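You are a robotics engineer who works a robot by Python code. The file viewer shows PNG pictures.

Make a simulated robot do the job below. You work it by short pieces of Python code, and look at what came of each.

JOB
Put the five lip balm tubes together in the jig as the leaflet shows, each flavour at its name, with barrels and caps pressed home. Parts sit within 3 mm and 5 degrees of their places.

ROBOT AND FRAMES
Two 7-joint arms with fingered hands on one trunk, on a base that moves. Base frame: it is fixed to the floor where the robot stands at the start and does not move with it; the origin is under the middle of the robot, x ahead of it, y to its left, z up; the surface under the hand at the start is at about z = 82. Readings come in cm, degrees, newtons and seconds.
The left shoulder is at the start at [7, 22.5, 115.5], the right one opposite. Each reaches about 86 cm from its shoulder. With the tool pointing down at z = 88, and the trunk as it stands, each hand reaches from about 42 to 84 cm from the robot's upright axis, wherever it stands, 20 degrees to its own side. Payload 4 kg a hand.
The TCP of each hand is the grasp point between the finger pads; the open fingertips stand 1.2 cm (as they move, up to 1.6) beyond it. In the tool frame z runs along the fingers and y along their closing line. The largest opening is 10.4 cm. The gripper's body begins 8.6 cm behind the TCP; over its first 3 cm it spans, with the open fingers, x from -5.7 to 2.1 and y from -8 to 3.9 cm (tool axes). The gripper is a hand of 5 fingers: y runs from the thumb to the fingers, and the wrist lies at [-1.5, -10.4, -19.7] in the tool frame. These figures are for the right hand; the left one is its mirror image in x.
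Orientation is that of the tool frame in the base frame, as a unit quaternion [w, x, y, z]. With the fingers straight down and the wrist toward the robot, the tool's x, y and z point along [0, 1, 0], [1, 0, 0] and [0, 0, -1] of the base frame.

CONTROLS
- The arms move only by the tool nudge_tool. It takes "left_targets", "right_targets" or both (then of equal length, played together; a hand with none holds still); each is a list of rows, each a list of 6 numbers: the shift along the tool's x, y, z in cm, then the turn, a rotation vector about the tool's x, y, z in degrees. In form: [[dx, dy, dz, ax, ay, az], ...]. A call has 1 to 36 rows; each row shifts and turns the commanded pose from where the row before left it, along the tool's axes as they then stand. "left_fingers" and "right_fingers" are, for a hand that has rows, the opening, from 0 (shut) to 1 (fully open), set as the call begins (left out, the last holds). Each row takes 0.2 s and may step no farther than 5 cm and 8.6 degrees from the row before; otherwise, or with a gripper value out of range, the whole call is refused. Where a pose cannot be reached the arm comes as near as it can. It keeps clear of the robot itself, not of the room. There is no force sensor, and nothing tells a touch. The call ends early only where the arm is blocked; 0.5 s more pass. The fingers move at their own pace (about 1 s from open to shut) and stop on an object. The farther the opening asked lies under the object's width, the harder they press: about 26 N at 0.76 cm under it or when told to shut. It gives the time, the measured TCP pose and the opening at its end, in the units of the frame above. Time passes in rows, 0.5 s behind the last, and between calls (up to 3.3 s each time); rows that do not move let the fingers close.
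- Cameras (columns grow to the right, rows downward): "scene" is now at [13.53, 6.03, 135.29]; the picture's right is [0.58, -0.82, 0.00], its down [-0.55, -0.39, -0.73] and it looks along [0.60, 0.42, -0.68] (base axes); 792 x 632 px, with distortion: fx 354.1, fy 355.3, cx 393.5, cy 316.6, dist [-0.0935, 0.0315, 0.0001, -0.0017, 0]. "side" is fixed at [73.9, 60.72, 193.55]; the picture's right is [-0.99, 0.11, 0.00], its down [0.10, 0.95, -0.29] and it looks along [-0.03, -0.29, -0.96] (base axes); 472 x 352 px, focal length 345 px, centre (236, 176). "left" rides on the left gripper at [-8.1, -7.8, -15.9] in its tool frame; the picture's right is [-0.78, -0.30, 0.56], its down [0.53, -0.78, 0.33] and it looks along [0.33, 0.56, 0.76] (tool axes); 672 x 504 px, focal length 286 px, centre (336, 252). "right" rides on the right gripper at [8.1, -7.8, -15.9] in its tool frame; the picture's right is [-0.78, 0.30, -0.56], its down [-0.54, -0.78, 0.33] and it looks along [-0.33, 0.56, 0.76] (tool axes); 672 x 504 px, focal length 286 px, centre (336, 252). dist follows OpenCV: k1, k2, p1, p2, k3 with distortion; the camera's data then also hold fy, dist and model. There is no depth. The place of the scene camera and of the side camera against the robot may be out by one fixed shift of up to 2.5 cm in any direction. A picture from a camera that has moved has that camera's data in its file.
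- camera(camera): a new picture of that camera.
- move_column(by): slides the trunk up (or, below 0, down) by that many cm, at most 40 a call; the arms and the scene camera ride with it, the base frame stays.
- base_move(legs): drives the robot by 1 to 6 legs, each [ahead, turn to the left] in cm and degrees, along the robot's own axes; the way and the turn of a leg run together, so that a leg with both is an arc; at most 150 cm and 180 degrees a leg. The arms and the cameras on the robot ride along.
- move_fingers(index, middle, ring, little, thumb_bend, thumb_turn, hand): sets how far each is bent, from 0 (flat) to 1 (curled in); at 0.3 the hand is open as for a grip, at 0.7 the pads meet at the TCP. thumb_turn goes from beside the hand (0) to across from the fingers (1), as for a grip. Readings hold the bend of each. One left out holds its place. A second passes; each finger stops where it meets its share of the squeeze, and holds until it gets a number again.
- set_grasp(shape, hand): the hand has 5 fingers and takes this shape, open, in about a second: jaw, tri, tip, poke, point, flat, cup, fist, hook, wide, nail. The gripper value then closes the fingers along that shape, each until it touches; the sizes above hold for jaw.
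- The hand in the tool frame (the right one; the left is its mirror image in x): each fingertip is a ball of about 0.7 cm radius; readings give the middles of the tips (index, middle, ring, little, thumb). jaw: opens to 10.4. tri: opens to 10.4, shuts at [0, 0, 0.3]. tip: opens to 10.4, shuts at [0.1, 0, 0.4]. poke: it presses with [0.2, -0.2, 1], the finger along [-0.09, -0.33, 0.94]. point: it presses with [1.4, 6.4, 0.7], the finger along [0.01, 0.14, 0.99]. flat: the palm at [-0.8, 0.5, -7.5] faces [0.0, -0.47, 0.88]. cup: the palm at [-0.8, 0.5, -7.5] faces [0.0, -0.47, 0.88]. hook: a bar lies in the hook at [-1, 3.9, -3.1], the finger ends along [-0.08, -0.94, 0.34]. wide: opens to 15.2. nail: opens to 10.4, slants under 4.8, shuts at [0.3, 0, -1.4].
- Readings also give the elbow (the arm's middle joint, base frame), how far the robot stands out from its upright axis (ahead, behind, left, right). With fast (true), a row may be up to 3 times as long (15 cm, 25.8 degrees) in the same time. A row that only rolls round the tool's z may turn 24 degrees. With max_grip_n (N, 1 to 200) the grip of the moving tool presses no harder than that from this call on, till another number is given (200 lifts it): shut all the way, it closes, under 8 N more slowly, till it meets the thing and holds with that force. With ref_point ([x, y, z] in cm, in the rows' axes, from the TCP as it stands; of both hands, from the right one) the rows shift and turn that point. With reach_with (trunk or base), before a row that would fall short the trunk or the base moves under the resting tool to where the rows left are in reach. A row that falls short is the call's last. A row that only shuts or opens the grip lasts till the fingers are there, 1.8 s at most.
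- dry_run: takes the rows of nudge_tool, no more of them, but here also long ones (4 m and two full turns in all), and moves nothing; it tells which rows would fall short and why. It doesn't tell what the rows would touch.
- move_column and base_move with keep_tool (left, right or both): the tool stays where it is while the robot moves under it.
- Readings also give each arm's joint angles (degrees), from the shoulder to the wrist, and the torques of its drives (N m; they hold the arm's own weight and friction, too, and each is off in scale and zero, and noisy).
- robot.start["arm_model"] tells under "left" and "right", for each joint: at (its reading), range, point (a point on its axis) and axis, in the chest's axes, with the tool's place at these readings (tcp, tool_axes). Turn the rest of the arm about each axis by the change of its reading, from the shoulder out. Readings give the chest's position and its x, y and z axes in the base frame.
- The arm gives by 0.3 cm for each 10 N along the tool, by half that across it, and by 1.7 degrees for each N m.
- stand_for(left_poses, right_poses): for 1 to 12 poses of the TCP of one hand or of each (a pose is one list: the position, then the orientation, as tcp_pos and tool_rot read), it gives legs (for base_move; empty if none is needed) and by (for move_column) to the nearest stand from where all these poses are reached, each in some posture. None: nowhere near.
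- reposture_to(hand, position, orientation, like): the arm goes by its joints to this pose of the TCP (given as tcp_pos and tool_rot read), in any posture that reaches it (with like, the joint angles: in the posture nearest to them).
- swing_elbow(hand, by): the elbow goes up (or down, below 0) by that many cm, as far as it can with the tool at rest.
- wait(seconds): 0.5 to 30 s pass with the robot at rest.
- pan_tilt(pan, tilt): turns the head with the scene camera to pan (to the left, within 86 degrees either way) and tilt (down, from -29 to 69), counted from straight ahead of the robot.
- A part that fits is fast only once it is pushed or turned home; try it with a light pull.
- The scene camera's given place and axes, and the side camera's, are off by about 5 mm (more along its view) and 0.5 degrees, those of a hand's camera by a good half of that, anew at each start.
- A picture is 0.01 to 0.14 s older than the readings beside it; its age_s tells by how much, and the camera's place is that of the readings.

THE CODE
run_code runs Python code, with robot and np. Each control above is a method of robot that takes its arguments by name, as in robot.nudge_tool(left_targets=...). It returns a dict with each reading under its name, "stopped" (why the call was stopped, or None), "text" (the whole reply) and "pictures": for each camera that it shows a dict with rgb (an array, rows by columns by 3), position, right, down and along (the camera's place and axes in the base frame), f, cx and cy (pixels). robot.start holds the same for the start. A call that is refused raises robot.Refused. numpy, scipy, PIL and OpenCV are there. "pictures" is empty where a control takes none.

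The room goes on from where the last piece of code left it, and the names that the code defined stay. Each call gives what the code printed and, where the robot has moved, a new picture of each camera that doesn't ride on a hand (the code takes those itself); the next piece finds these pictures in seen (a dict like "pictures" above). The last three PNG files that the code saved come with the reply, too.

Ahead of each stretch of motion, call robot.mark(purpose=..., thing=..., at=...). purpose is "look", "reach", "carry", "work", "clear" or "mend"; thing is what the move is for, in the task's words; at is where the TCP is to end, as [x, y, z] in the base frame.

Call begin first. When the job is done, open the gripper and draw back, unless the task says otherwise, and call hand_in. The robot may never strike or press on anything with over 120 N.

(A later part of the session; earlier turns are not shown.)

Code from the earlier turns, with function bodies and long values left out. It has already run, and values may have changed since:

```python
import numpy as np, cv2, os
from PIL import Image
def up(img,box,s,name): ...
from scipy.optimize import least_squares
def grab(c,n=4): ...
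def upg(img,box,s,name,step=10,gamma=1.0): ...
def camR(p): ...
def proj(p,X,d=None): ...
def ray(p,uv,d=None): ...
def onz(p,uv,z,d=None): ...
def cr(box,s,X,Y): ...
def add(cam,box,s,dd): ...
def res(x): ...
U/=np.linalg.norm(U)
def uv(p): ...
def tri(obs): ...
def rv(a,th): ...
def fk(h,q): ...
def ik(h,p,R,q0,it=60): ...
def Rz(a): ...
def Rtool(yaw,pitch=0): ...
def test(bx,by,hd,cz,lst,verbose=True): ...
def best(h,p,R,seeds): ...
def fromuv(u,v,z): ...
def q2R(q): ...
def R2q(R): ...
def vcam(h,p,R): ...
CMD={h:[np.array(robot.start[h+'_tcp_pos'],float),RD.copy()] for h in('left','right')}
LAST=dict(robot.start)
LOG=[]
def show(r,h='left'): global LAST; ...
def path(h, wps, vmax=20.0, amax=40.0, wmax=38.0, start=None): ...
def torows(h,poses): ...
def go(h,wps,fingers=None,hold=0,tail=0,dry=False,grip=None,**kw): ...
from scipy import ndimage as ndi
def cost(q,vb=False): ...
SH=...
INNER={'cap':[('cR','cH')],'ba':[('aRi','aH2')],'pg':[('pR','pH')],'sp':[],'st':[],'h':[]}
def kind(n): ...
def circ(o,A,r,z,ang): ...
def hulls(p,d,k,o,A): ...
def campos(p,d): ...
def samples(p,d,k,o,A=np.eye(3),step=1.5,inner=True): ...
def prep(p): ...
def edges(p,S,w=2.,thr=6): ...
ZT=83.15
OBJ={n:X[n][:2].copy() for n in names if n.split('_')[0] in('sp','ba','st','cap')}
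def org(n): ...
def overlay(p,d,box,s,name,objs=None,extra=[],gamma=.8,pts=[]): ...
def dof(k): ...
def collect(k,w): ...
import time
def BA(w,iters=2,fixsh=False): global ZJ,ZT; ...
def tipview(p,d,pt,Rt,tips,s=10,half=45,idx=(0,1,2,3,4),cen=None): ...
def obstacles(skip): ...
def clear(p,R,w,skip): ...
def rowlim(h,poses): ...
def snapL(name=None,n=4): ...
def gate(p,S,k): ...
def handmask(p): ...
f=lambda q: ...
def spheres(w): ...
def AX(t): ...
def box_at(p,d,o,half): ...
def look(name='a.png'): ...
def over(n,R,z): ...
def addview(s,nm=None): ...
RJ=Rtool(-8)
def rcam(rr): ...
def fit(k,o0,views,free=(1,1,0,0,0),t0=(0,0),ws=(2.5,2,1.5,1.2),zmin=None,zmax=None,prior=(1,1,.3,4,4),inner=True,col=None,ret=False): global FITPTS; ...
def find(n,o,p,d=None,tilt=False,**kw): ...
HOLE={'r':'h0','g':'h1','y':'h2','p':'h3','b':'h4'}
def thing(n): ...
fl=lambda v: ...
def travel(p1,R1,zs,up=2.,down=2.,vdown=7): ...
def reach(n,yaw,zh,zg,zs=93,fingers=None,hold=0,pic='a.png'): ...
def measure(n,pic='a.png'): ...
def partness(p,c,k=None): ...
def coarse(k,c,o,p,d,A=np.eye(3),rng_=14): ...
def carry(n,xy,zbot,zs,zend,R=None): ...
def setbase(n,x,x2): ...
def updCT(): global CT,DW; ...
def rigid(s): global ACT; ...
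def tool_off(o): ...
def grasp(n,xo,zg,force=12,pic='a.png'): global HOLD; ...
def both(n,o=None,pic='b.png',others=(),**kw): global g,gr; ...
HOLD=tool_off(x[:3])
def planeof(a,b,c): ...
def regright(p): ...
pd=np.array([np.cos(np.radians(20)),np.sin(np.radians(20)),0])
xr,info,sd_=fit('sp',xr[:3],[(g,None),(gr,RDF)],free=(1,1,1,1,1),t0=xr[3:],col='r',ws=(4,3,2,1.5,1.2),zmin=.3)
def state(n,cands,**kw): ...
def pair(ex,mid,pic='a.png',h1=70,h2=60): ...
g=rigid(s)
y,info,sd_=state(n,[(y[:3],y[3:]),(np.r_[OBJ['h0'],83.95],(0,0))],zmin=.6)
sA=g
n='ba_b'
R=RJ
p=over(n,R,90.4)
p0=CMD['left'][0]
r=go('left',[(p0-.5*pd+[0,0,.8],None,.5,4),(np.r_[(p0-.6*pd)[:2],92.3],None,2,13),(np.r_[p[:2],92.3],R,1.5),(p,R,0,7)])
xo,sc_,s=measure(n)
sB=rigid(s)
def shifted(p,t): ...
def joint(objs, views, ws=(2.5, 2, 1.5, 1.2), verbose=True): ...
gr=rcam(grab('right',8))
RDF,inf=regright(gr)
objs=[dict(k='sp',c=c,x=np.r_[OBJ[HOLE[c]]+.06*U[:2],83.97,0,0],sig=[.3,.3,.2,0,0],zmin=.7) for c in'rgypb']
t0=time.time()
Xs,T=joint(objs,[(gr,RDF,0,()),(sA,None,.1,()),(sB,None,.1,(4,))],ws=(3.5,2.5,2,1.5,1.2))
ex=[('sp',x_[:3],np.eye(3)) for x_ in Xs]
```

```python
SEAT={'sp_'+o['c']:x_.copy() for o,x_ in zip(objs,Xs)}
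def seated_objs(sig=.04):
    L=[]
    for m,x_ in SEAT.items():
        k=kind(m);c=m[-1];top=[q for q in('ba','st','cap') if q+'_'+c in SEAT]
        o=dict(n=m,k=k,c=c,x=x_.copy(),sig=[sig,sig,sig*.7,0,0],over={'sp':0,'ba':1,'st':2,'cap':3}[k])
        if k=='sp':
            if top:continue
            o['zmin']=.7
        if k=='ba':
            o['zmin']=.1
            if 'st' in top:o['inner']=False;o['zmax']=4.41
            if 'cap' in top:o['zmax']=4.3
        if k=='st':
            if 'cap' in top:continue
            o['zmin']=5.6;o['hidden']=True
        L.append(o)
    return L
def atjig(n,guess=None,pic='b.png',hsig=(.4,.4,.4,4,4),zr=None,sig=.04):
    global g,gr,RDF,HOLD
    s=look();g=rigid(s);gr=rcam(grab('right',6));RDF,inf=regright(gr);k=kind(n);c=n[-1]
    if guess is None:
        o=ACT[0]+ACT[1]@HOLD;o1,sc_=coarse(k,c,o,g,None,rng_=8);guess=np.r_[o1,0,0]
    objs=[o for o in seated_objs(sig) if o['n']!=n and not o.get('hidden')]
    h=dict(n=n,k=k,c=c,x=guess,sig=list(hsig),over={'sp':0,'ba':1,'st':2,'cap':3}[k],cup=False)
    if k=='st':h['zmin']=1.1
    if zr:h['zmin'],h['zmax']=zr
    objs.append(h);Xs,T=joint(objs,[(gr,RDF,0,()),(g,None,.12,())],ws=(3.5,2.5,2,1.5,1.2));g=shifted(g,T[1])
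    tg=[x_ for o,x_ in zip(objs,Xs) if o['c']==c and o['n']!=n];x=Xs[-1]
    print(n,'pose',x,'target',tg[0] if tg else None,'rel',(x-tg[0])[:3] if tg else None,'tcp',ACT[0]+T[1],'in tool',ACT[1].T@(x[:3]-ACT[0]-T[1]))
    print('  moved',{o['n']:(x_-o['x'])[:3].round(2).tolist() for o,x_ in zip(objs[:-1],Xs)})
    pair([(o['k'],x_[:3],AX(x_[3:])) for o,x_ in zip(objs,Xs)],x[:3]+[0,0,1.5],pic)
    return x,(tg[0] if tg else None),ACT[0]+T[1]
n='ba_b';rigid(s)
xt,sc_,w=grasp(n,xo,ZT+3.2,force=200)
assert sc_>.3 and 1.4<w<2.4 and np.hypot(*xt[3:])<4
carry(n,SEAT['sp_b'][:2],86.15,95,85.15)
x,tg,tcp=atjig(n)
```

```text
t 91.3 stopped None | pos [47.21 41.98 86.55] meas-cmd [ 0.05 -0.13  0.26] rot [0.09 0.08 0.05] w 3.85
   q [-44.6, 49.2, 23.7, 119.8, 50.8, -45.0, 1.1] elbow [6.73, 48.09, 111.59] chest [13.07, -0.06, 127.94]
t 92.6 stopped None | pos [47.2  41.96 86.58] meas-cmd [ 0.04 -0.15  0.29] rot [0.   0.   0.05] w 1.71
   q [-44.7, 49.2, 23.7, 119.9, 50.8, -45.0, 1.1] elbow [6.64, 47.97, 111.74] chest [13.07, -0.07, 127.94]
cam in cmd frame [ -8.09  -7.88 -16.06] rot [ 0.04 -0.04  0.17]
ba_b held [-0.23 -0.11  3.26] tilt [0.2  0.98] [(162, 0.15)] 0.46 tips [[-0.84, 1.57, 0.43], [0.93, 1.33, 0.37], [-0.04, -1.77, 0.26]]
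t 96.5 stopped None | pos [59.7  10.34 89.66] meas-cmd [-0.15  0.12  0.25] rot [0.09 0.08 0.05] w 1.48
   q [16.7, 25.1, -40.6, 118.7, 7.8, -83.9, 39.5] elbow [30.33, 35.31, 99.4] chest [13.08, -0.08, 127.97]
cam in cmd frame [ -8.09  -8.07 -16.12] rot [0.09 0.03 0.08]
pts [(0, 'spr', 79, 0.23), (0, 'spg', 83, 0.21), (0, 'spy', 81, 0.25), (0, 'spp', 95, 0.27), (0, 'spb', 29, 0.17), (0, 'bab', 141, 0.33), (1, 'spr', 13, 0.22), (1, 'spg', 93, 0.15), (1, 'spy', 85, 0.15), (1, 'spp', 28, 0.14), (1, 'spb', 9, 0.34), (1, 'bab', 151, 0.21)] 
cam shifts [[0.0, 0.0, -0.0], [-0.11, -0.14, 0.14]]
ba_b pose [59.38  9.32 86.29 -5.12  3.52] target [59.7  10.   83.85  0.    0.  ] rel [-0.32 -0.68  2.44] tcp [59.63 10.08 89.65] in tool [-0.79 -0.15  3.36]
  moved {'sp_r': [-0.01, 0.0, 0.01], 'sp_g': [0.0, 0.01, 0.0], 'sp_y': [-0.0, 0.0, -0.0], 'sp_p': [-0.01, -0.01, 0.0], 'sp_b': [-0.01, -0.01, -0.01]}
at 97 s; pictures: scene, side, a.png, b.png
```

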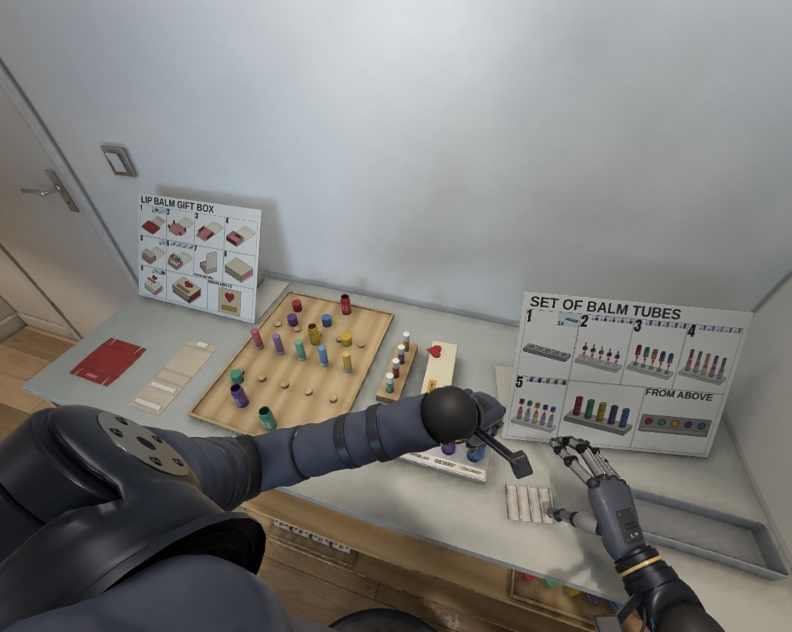

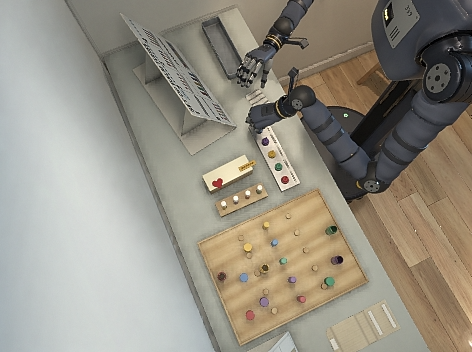

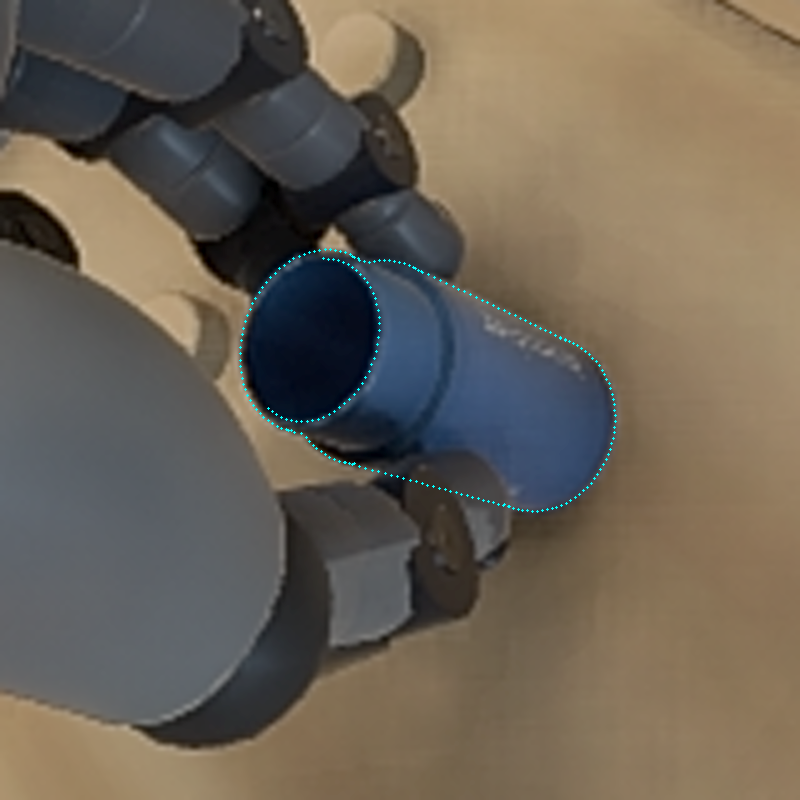

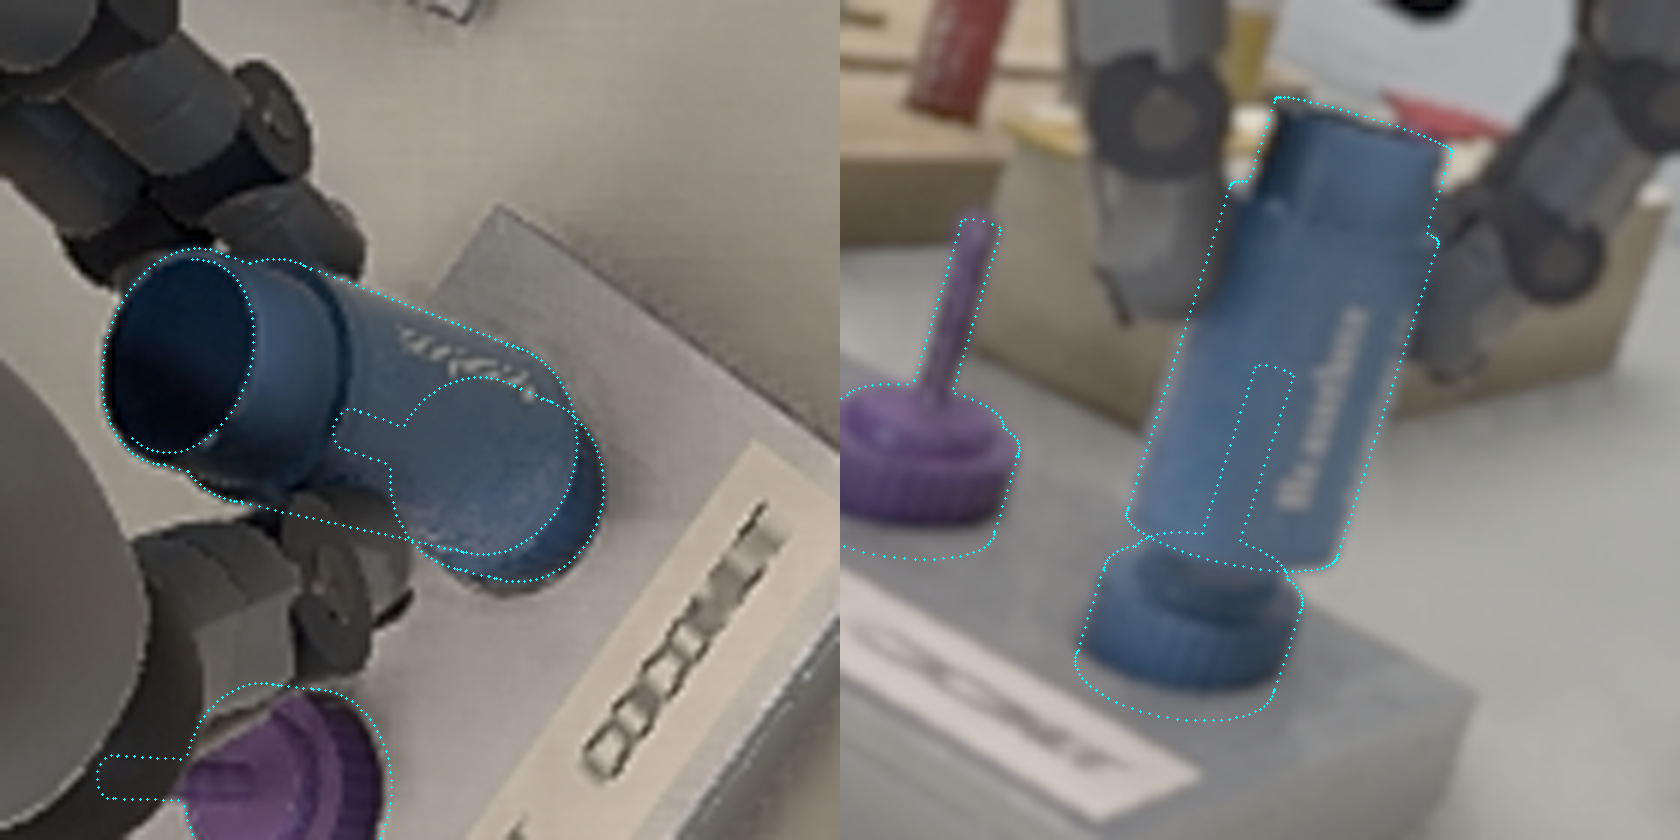

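```python
print(LAST['left_fingertips'],LAST['left_bend'])
def aligned(x,tcp,xy,z):
    # commanded pose that stands the held part upright with its foot at xy,z
    A=AX(x[3:]);Rc=A.T;p0,R0=CMD['left'];want=np.r_[xy,z]
    return p0+(want+Rc@(tcp-x[:3]))-tcp,Rc@R0
p,R=aligned(x,tcp,tg[:2],85.85)
p1,_=aligned(x,tcp,tg[:2],86.2)
r=go('left',[(p1,R,.2,3),(p,R,0,2)],amax=10,wmax=12,vmax=3)
print(LAST['left_fingertips'])
x,tg,tcp=atjig(n,np.r_[tg[:2],85.9,0,0])
```

```text
[[-0.94, 1.54, 0.35], [0.49, 1.23, 0.36], [2.53, -0.42, -6.55], [3.74, -0.45, -7.12], [-0.16, -1.64, 0.33]] [0.63, 0.65, 1.0, 1.0, 0.62, 1.0]
t 97.8 stopped None | pos [59.88 10.48 89.37] meas-cmd [-0.09 -0.12  0.33] rot [-0.09 -0.01  0.12] w 1.52
   q [16.7, 24.8, -43.8, 119.0, 0.8, -84.7, 39.6] elbow [30.38, 35.19, 98.87] chest [13.02, -0.1, 127.94]
[[-0.94, 1.54, 0.35], [0.59, 1.17, 0.34], [2.53, -0.42, -6.55], [3.74, -0.45, -7.12], [-0.24, -1.74, 0.28]]
cam in cmd frame [ -7.97  -8.07 -16.34] rot [-0.36  0.    0.17]
pts [(0, 'spr', 80, 0.17), (0, 'spg', 86, 0.19), (0, 'spy', 81, 0.22), (0, 'spp', 95, 0.25), (0, 'spb', 28, 0.26), (0, 'bab', 143, 0.28), (1, 'spr', 15, 0.26), (1, 'spg', 96, 0.15), (1, 'spy', 97, 0.11), (1, 'spp', 56, 0.17), (1, 'bab', 167, 0.21)] 
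cam shifts [[-0.0, 0.0, -0.0], [-0.07, -0.11, 0.21]]
ba_b pose [59.63  9.88 86.07 -1.69  1.78] target [59.72  9.98 83.85  0.    0.  ] rel [-0.1  -0.1   2.22] tcp [59.78 10.47 89.44] in tool [-0.91 -0.24  3.29]
  moved {'sp_r': [-0.0, -0.0, 0.0], 'sp_g': [0.01, -0.01, -0.0], 'sp_y': [0.01, 0.0, 0.0], 'sp_p': [-0.0, 0.01, 0.0], 'sp_b': [0.01, -0.03, -0.02]}
at 98 s; pictures: scene, side, b.png
```

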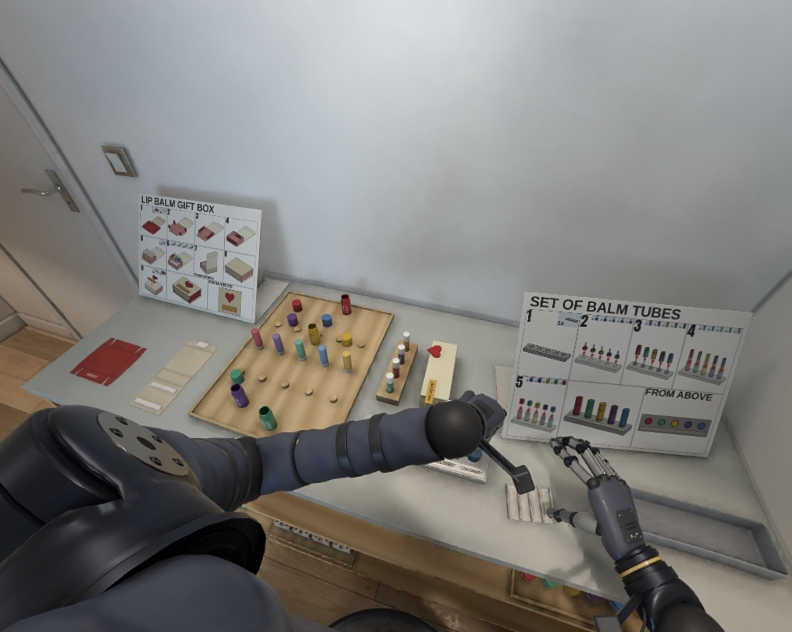

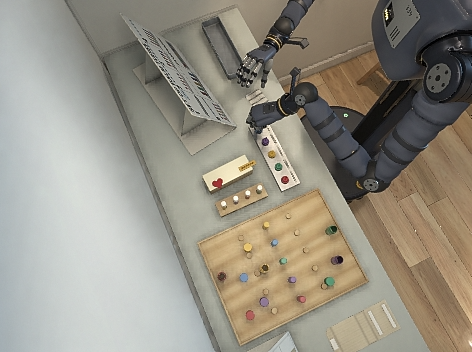

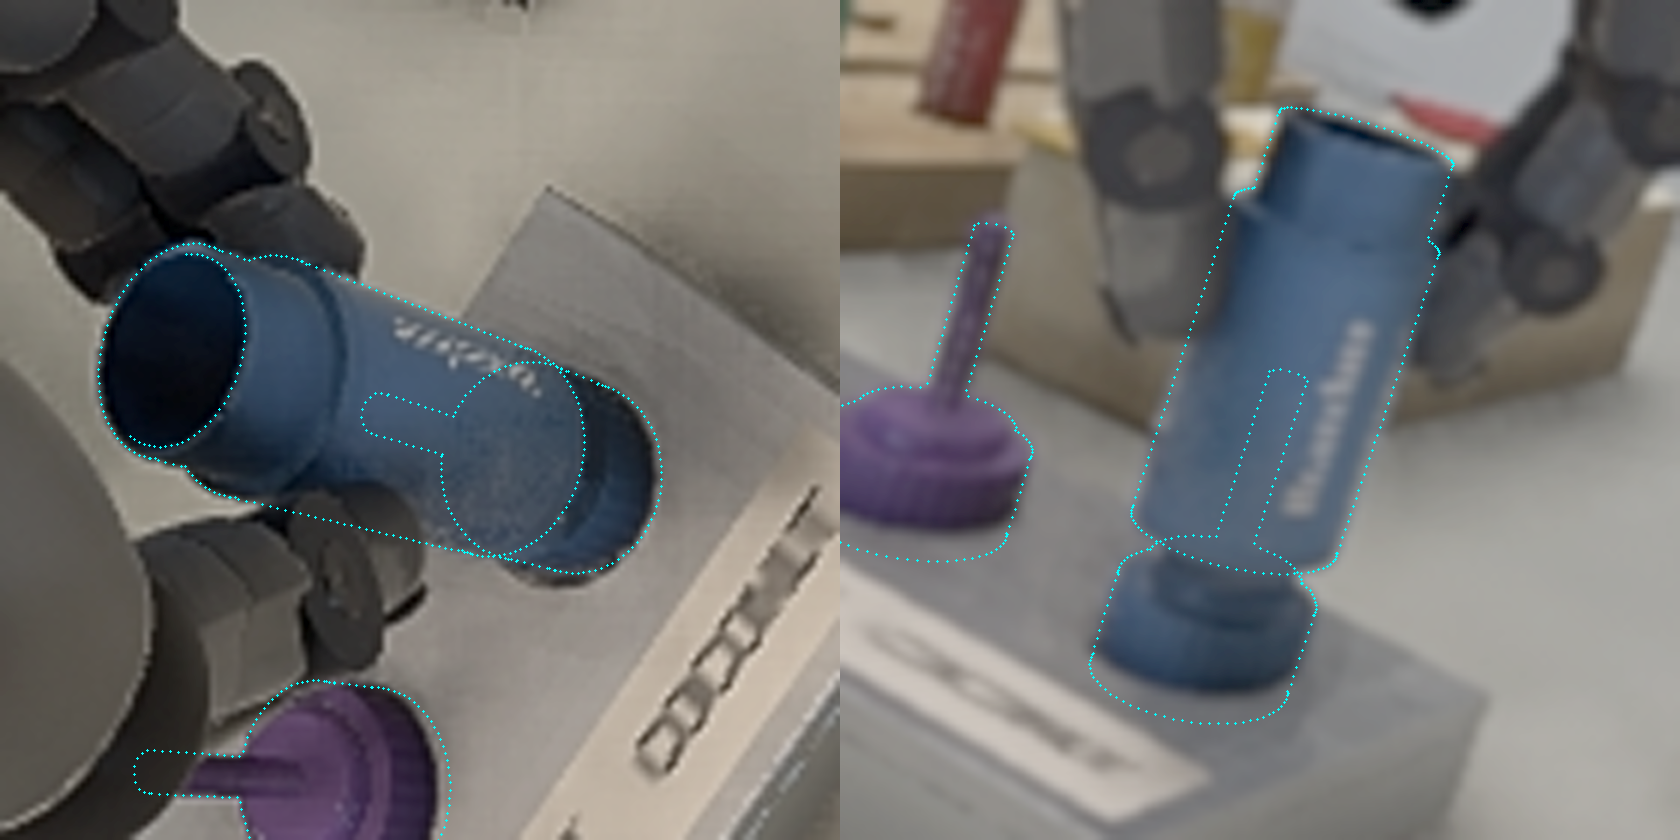

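```python
p,R=aligned(x,tcp,tg[:2],85.72)
r=go('left',[(p,R,0,2)],amax=10,wmax=12,vmax=3,grip=10,fingers=0)
print(LAST['left_fingertips'])
x,tg,tcp=atjig(n,np.r_[tg[:2],85.75,0,0])
```

```text
t 98.8 stopped None | pos [59.96 10.5  89.18] meas-cmd [-0.   -0.1   0.47] rot [-0.04 -0.21 -0.09] w 1.8
   q [16.5, 24.4, -45.4, 118.8, -2.7, -84.4, 39.8] elbow [30.35, 35.03, 98.75] chest [12.99, -0.11, 128.05]
[[-0.85, 1.68, 0.43], [1.01, 1.01, 0.19], [2.53, -0.42, -6.55], [3.74, -0.45, -7.12], [-0.2, -1.66, 0.36]]
cam in cmd frame [ -8.02  -8.16 -16.53] rot [-0.18 -0.14 -0.  ]
pts [(0, 'spr', 77, 0.19), (0, 'spg', 85, 0.23), (0, 'spy', 75, 0.25), (0, 'spp', 92, 0.26), (0, 'spb', 27, 0.3), (0, 'bab', 141, 0.31), (1, 'spr', 13, 0.28), (1, 'spg', 97, 0.14), (1, 'spy', 97, 0.12), (1, 'spp', 62, 0.2), (1, 'bab', 161, 0.25)] 
cam shifts [[-0.0, 0.0, -0.0], [-0.01, -0.2, 0.27]]
ba_b pose [59.69  9.85 86.04 -0.81  1.4 ] target [59.75  9.96 83.84  0.    0.  ] rel [-0.06 -0.11  2.2 ] tcp [59.8  10.36 89.3 ] in tool [-0.93 -0.29  3.15]
  moved {'sp_r': [-0.0, 0.0, 0.01], 'sp_g': [0.0, -0.01, -0.0], 'sp_y': [0.01, -0.0, -0.0], 'sp_p': [0.01, 0.02, 0.01], 'sp_b': [0.04, -0.05, -0.02]}
at 99 s; pictures: scene, side, b.png
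```

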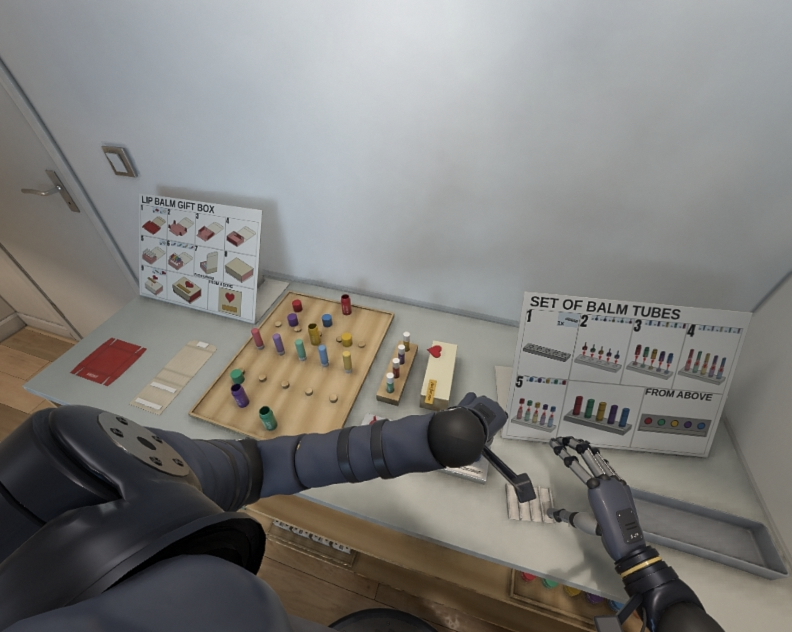

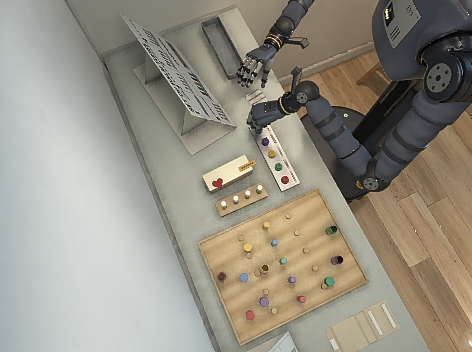

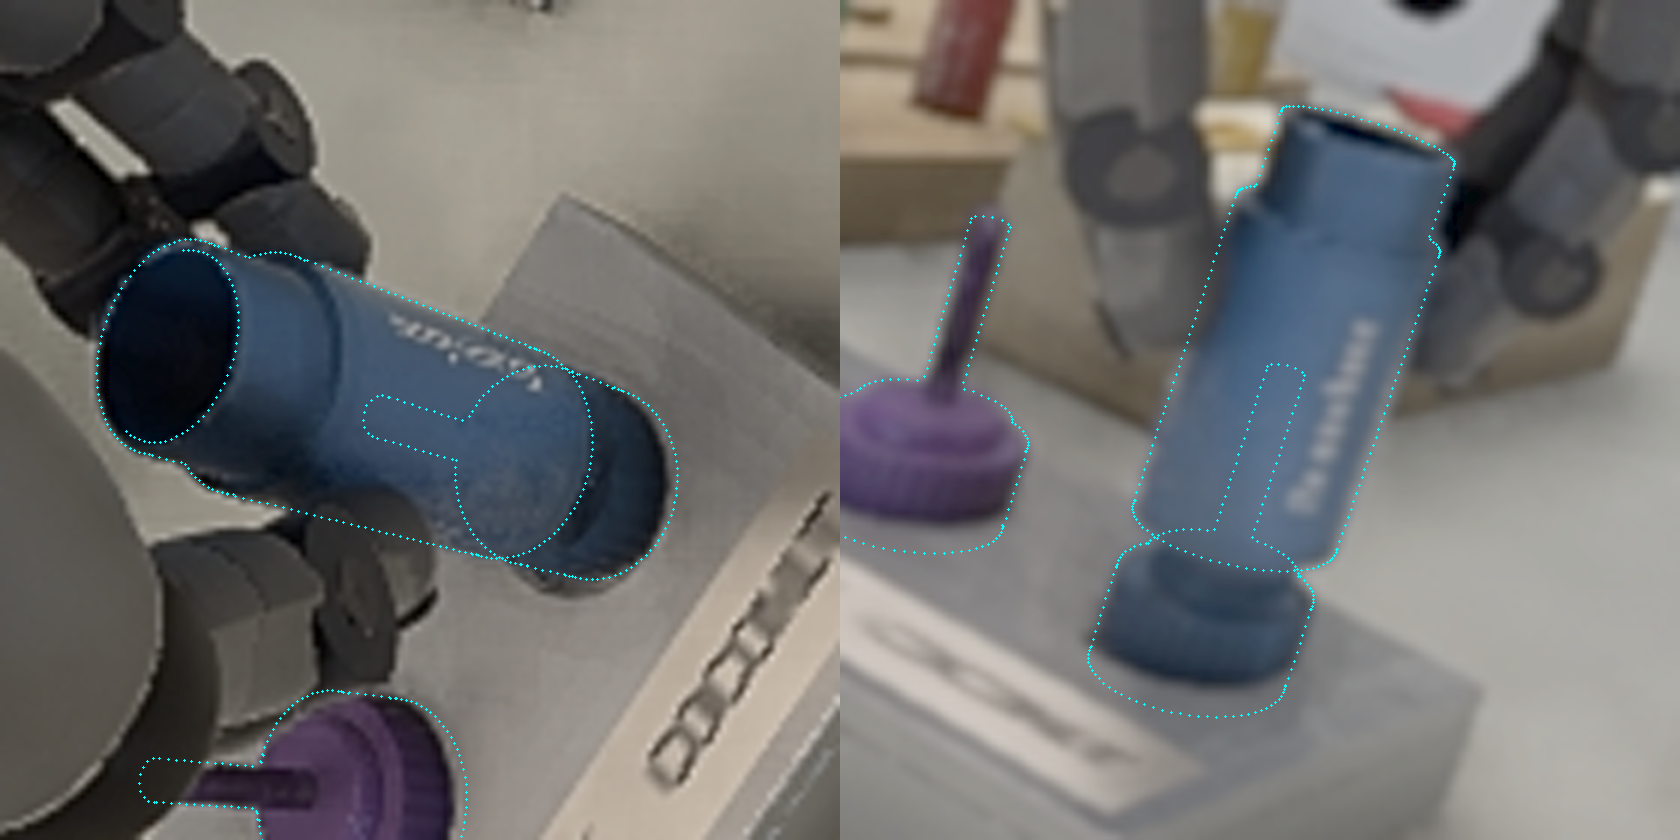

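```python
for e in LOG[-8:]:print(e[3]['time'],e[3]['left_joint torques'],e[3]['left_joint angles'],np.array(e[3]['left_tcp_pos'])-e[1])
upg(gr['rgb'],(150,200,260,330),11,'a.png',gamma=.55)
upg(g['rgb'],(270,250,420,380),10,'b.png',gamma=.55)
upg(gr['rgb'],(0,0,672,504),2,'c.png',gamma=.7);
```

```text
85.9 [4.82, 5.87, 3.38, 5.25, -0.36, 0.66, -0.04] [-13.9, 35.8, -8.7, 124.9, 10.4, -70.7, 37.9] [-0.06  0.06  0.11]
87.2 [4.73, 6.35, 3.49, 5.21, -0.5, 0.7, 0.01] [-13.6, 35.7, -8.8, 124.6, 10.4, -70.6, 37.9] [-0.07 -0.03  0.1 ]
89.9 [1.1, 7.33, 5.58, 3.67, -0.11, 0.76, 0.05] [-47.7, 50.5, 31.1, 125.5, 53.8, -50.2, 3.3] [-0.03 -0.19  0.29]
91.3 [1.07, 7.69, 5.52, 3.84, -0.09, 0.8, -0.03] [-44.6, 49.2, 23.7, 119.8, 50.8, -45.0, 1.1] [ 0.05 -0.13  0.26]
92.6 [0.21, 8.42, 5.39, 3.83, 0.0, 0.67, -0.03] [-44.7, 49.2, 23.7, 119.9, 50.8, -45.0, 1.1] [ 0.04 -0.15  0.29]
96.5 [9.42, 1.88, 3.72, 5.5, -0.46, 0.6, -0.02] [16.7, 25.1, -40.6, 118.7, 7.8, -83.9, 39.5] [-0.15  0.12  0.25]
97.8 [8.18, 1.54, 2.71, 3.26, -0.52, 0.33, -0.03] [16.7, 24.8, -43.8, 119.0, 0.8, -84.7, 39.6] [-0.09 -0.12  0.33]
98.8 [6.8, 2.52, 2.21, 1.74, -0.43, 0.2, -0.05] [16.5, 24.4, -45.4, 118.8, -2.7, -84.4, 39.8] [-0.   -0.1   0.47]
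at 99 s; pictures: a.png, b.png, c.png
```

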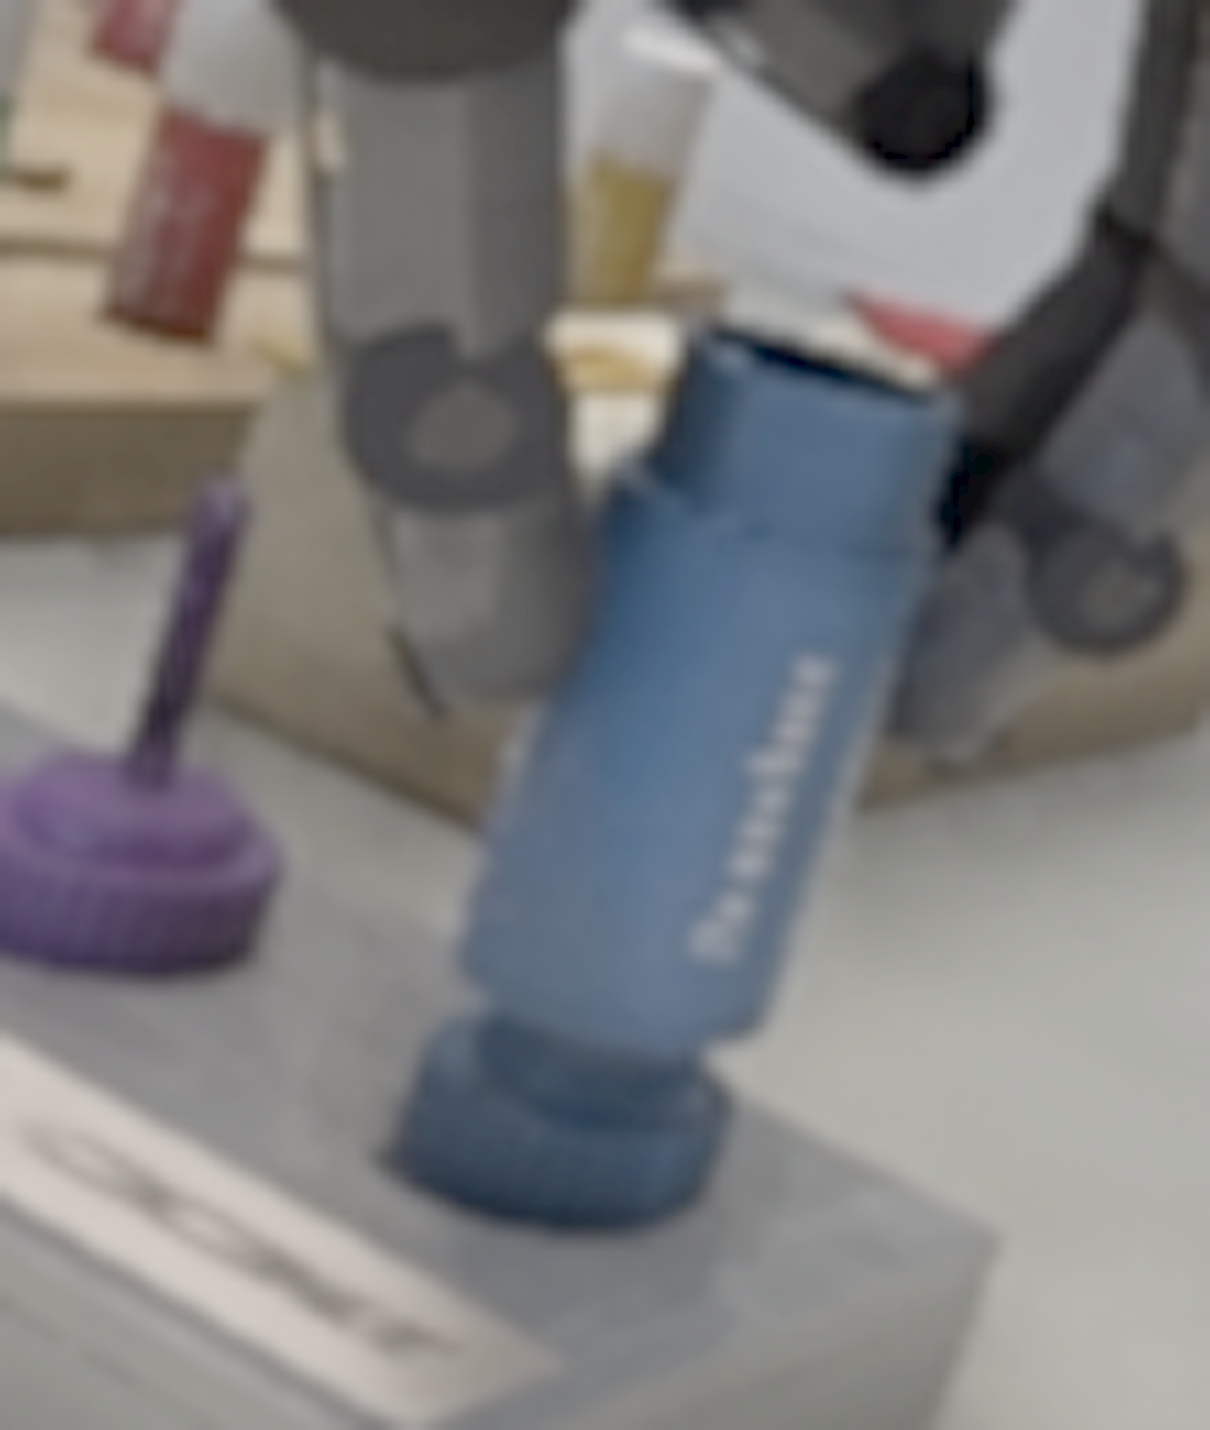

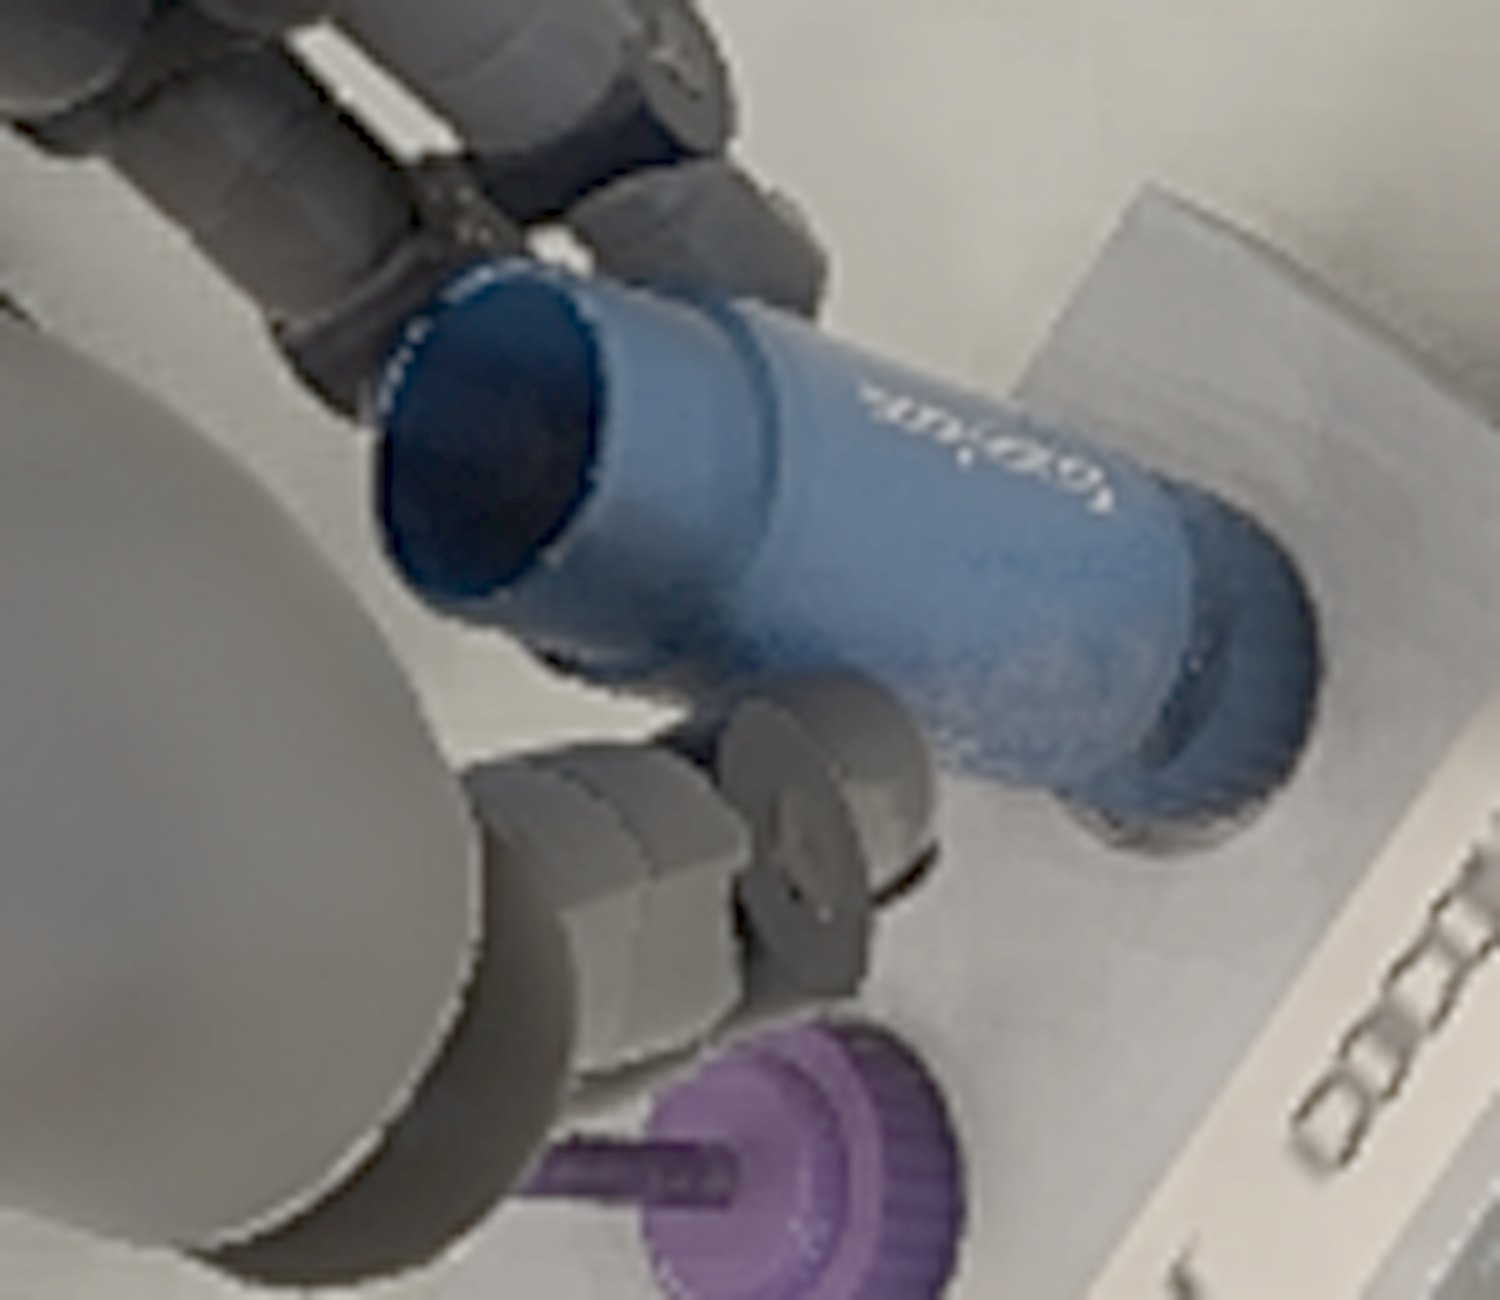

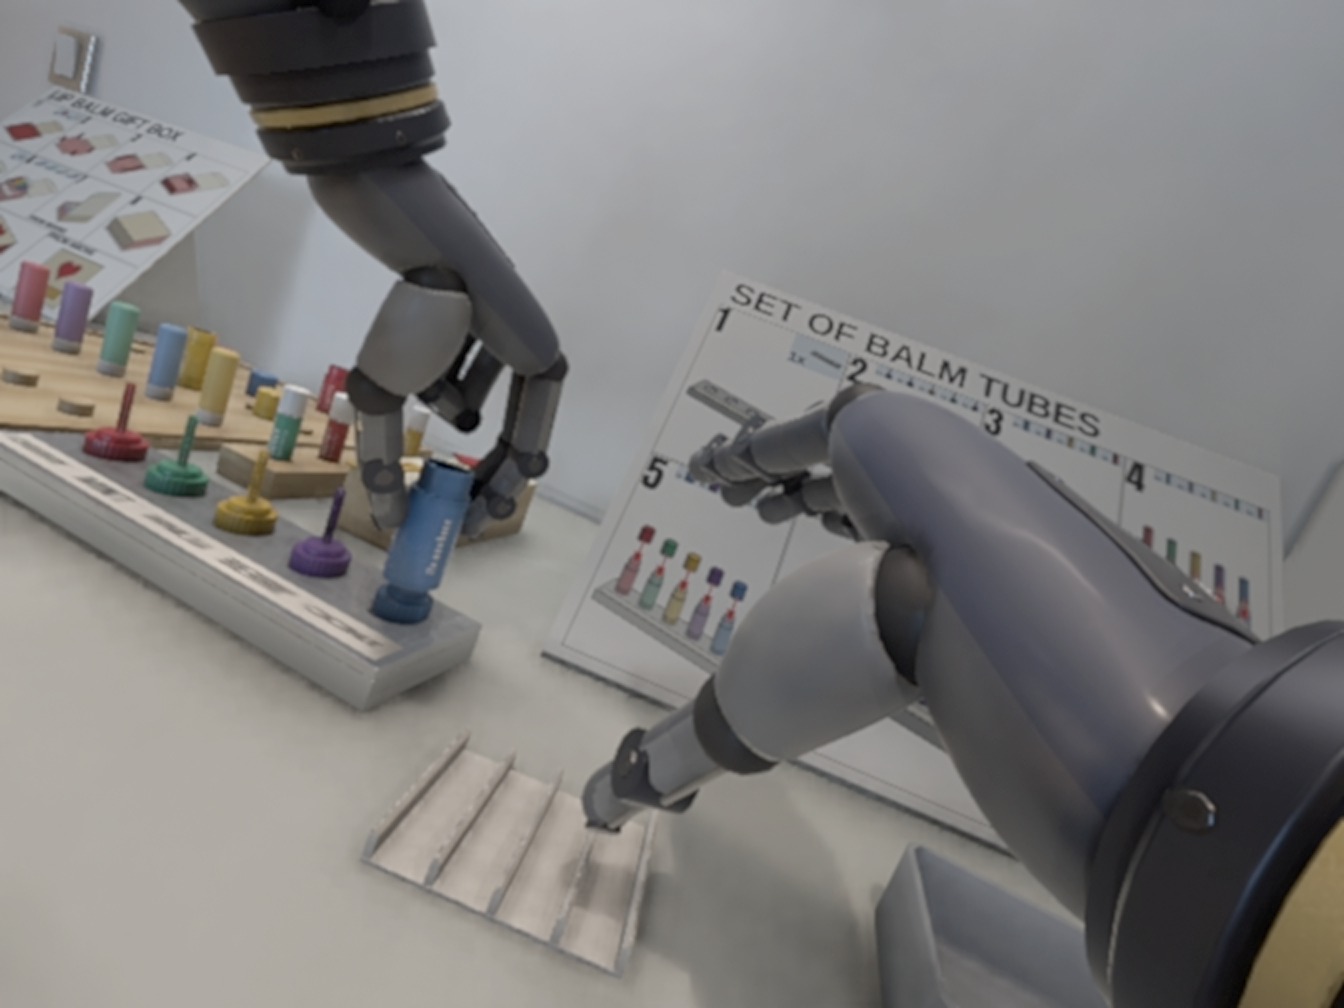

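```python
robot.mark(purpose='work',thing=thing(n),at=fl(CMD['left'][0]-[0,0,.7]))
p=CMD['left'][0]+[.03,.08,-.6]
r=go('left',[(p,None,0,1.2)],amax=6,grip=200,fingers=0,hold=1)
print(r['left_joint torques'],r['left_fingertips'])
x,tg,tcp=atjig(n)
```

```text
t 100.1 stopped None | pos [59.77 10.53 88.76] meas-cmd [-0.22 -0.15  0.65] rot [-0.29 -0.27 -0.11] w 1.55
   q [16.0, 24.7, -45.4, 118.4, -2.9, -83.4, 40.0] elbow [29.96, 34.76, 99.04] chest [12.97, -0.11, 128.05]
[5.76, 3.17, 2.01, 1.33, -0.23, 0.11, -0.08] [[-0.96, 1.57, 0.27], [1.02, 0.89, 0.24], [2.48, -0.51, -6.61], [3.74, -0.45, -7.12], [-0.09, -1.62, 0.28]]
cam in cmd frame [ -7.96  -8.19 -16.74] rot [-0.29 -0.25  0.06]
pts [(0, 'spr', 79, 0.17), (0, 'spg', 85, 0.24), (0, 'spy', 78, 0.23), (0, 'spp', 93, 0.23), (0, 'spb', 16, 0.24), (0, 'bab', 136, 0.22), (1, 'spr', 12, 0.36), (1, 'spg', 98, 0.14), (1, 'spy', 98, 0.12), (1, 'spp', 68, 0.18), (1, 'bab', 186, 0.22)] 
cam shifts [[-0.0, 0.0, -0.0], [0.02, -0.13, 0.27]]
ba_b pose [59.81 10.01 85.63 -0.84  0.94] target [59.75  9.98 83.86  0.    0.  ] rel [0.05 0.03 1.77] tcp [59.85 10.53 88.83] in tool [-0.92 -0.22  3.1 ]
  moved {'sp_r': [-0.0, -0.0, 0.0], 'sp_g': [0.01, -0.02, -0.01], 'sp_y': [0.01, 0.01, -0.0], 'sp_p': [0.0, 0.01, 0.01], 'sp_b': [0.04, -0.03, -0.0]}
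at 100 s; pictures: scene, side, b.png
```

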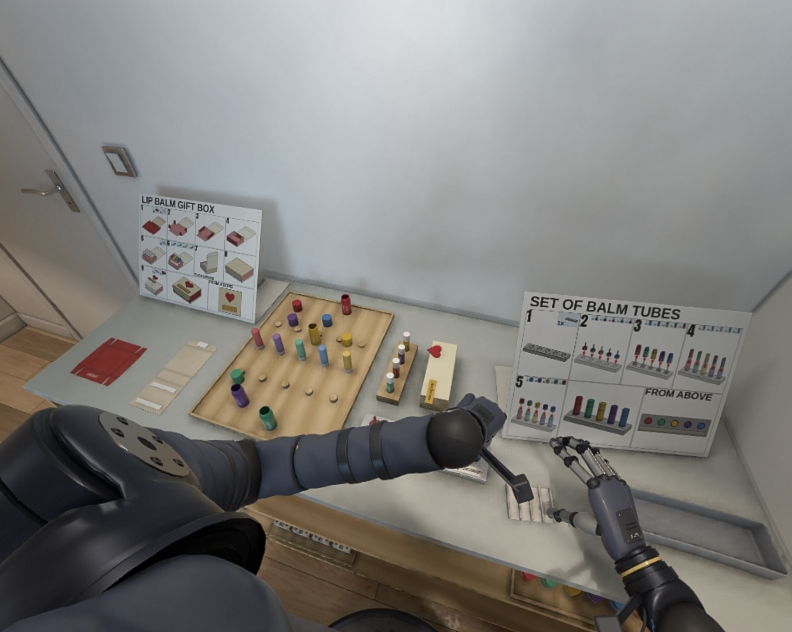

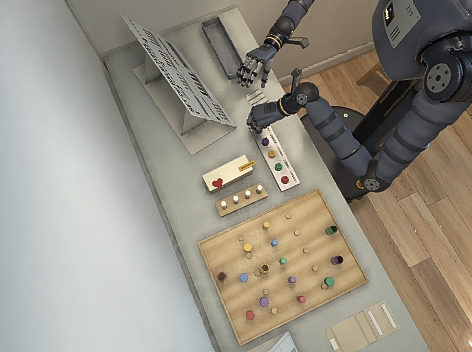

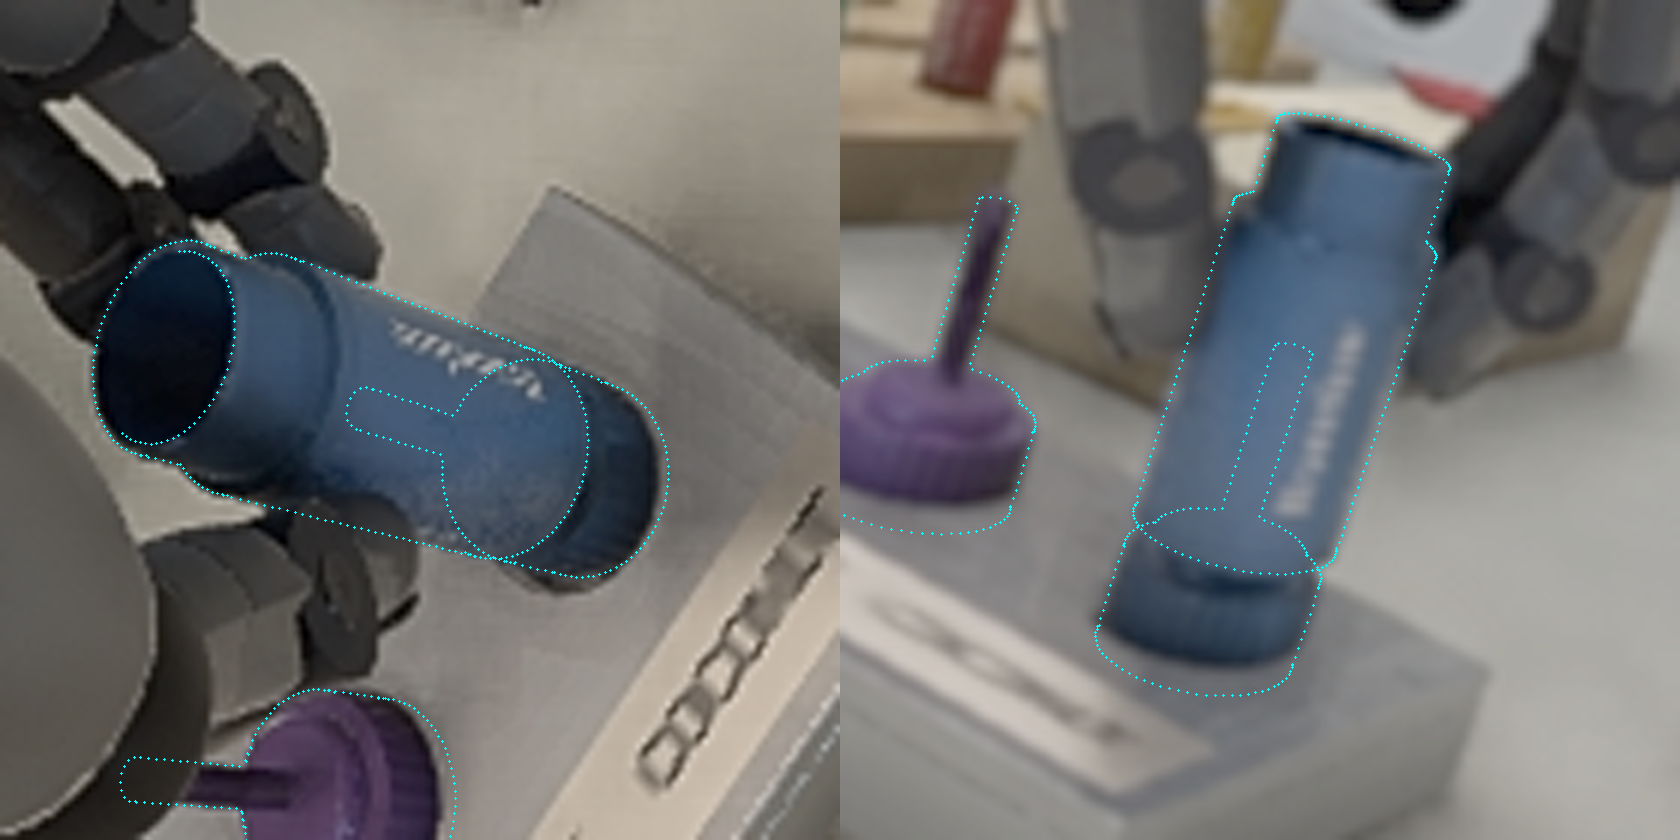

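```python
p=CMD['left'][0]+[0,0,-.75]
r=go('left',[(p,None,0,1.2)],amax=6,tail=1)
print(r['left_joint torques'],r['left_fingertips'])
x,tg,tcp=atjig(n)
```

```text
t 101.5 stopped None | pos [59.78 10.56 88.21] meas-cmd [-0.21 -0.12  0.85] rot [-0.15 -0.45  0.05] w 1.44
   q [15.6, 24.6, -45.6, 117.6, -3.7, -82.5, 40.3] elbow [29.51, 34.73, 98.76] chest [12.84, 0.06, 127.98]
[3.8, 1.98, 0.46, 0.24, 0.44, 0.16, 0.01] [[-0.96, 1.57, 0.27], [0.9, 0.97, 0.15], [2.48, -0.51, -6.61], [3.74, -0.45, -7.12], [-0.03, -1.68, 0.29]]
cam in cmd frame [ -7.95  -8.16 -16.91] rot [-0.18 -0.43  0.07]
pts [(0, 'spr', 75, 0.21), (0, 'spg', 86, 0.26), (0, 'spy', 78, 0.22), (0, 'spp', 96, 0.24), (0, 'bab', 128, 0.33), (1, 'spr', 11, 0.42), (1, 'spg', 101, 0.14), (1, 'spy', 101, 0.11), (1, 'spp', 53, 0.26), (1, 'bab', 190, 0.27)] 
cam shifts [[0.0, 0.0, -0.0], [-0.01, -0.04, 0.28]]
ba_b pose [59.92 10.25 84.8  -1.32  1.88] target [59.71 10.01 83.86  0.    0.  ] rel [0.2  0.24 0.94] tcp [59.85 10.62 88.23] in tool [-0.8  -0.17  3.35]
  moved {'sp_r': [-0.0, -0.0, 0.0], 'sp_g': [0.0, -0.03, -0.02], 'sp_y': [-0.01, -0.0, -0.01], 'sp_p': [-0.01, 0.02, 0.0], 'sp_b': [0.0, 0.0, 0.0]}
at 102 s; pictures: scene, side, b.png
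```

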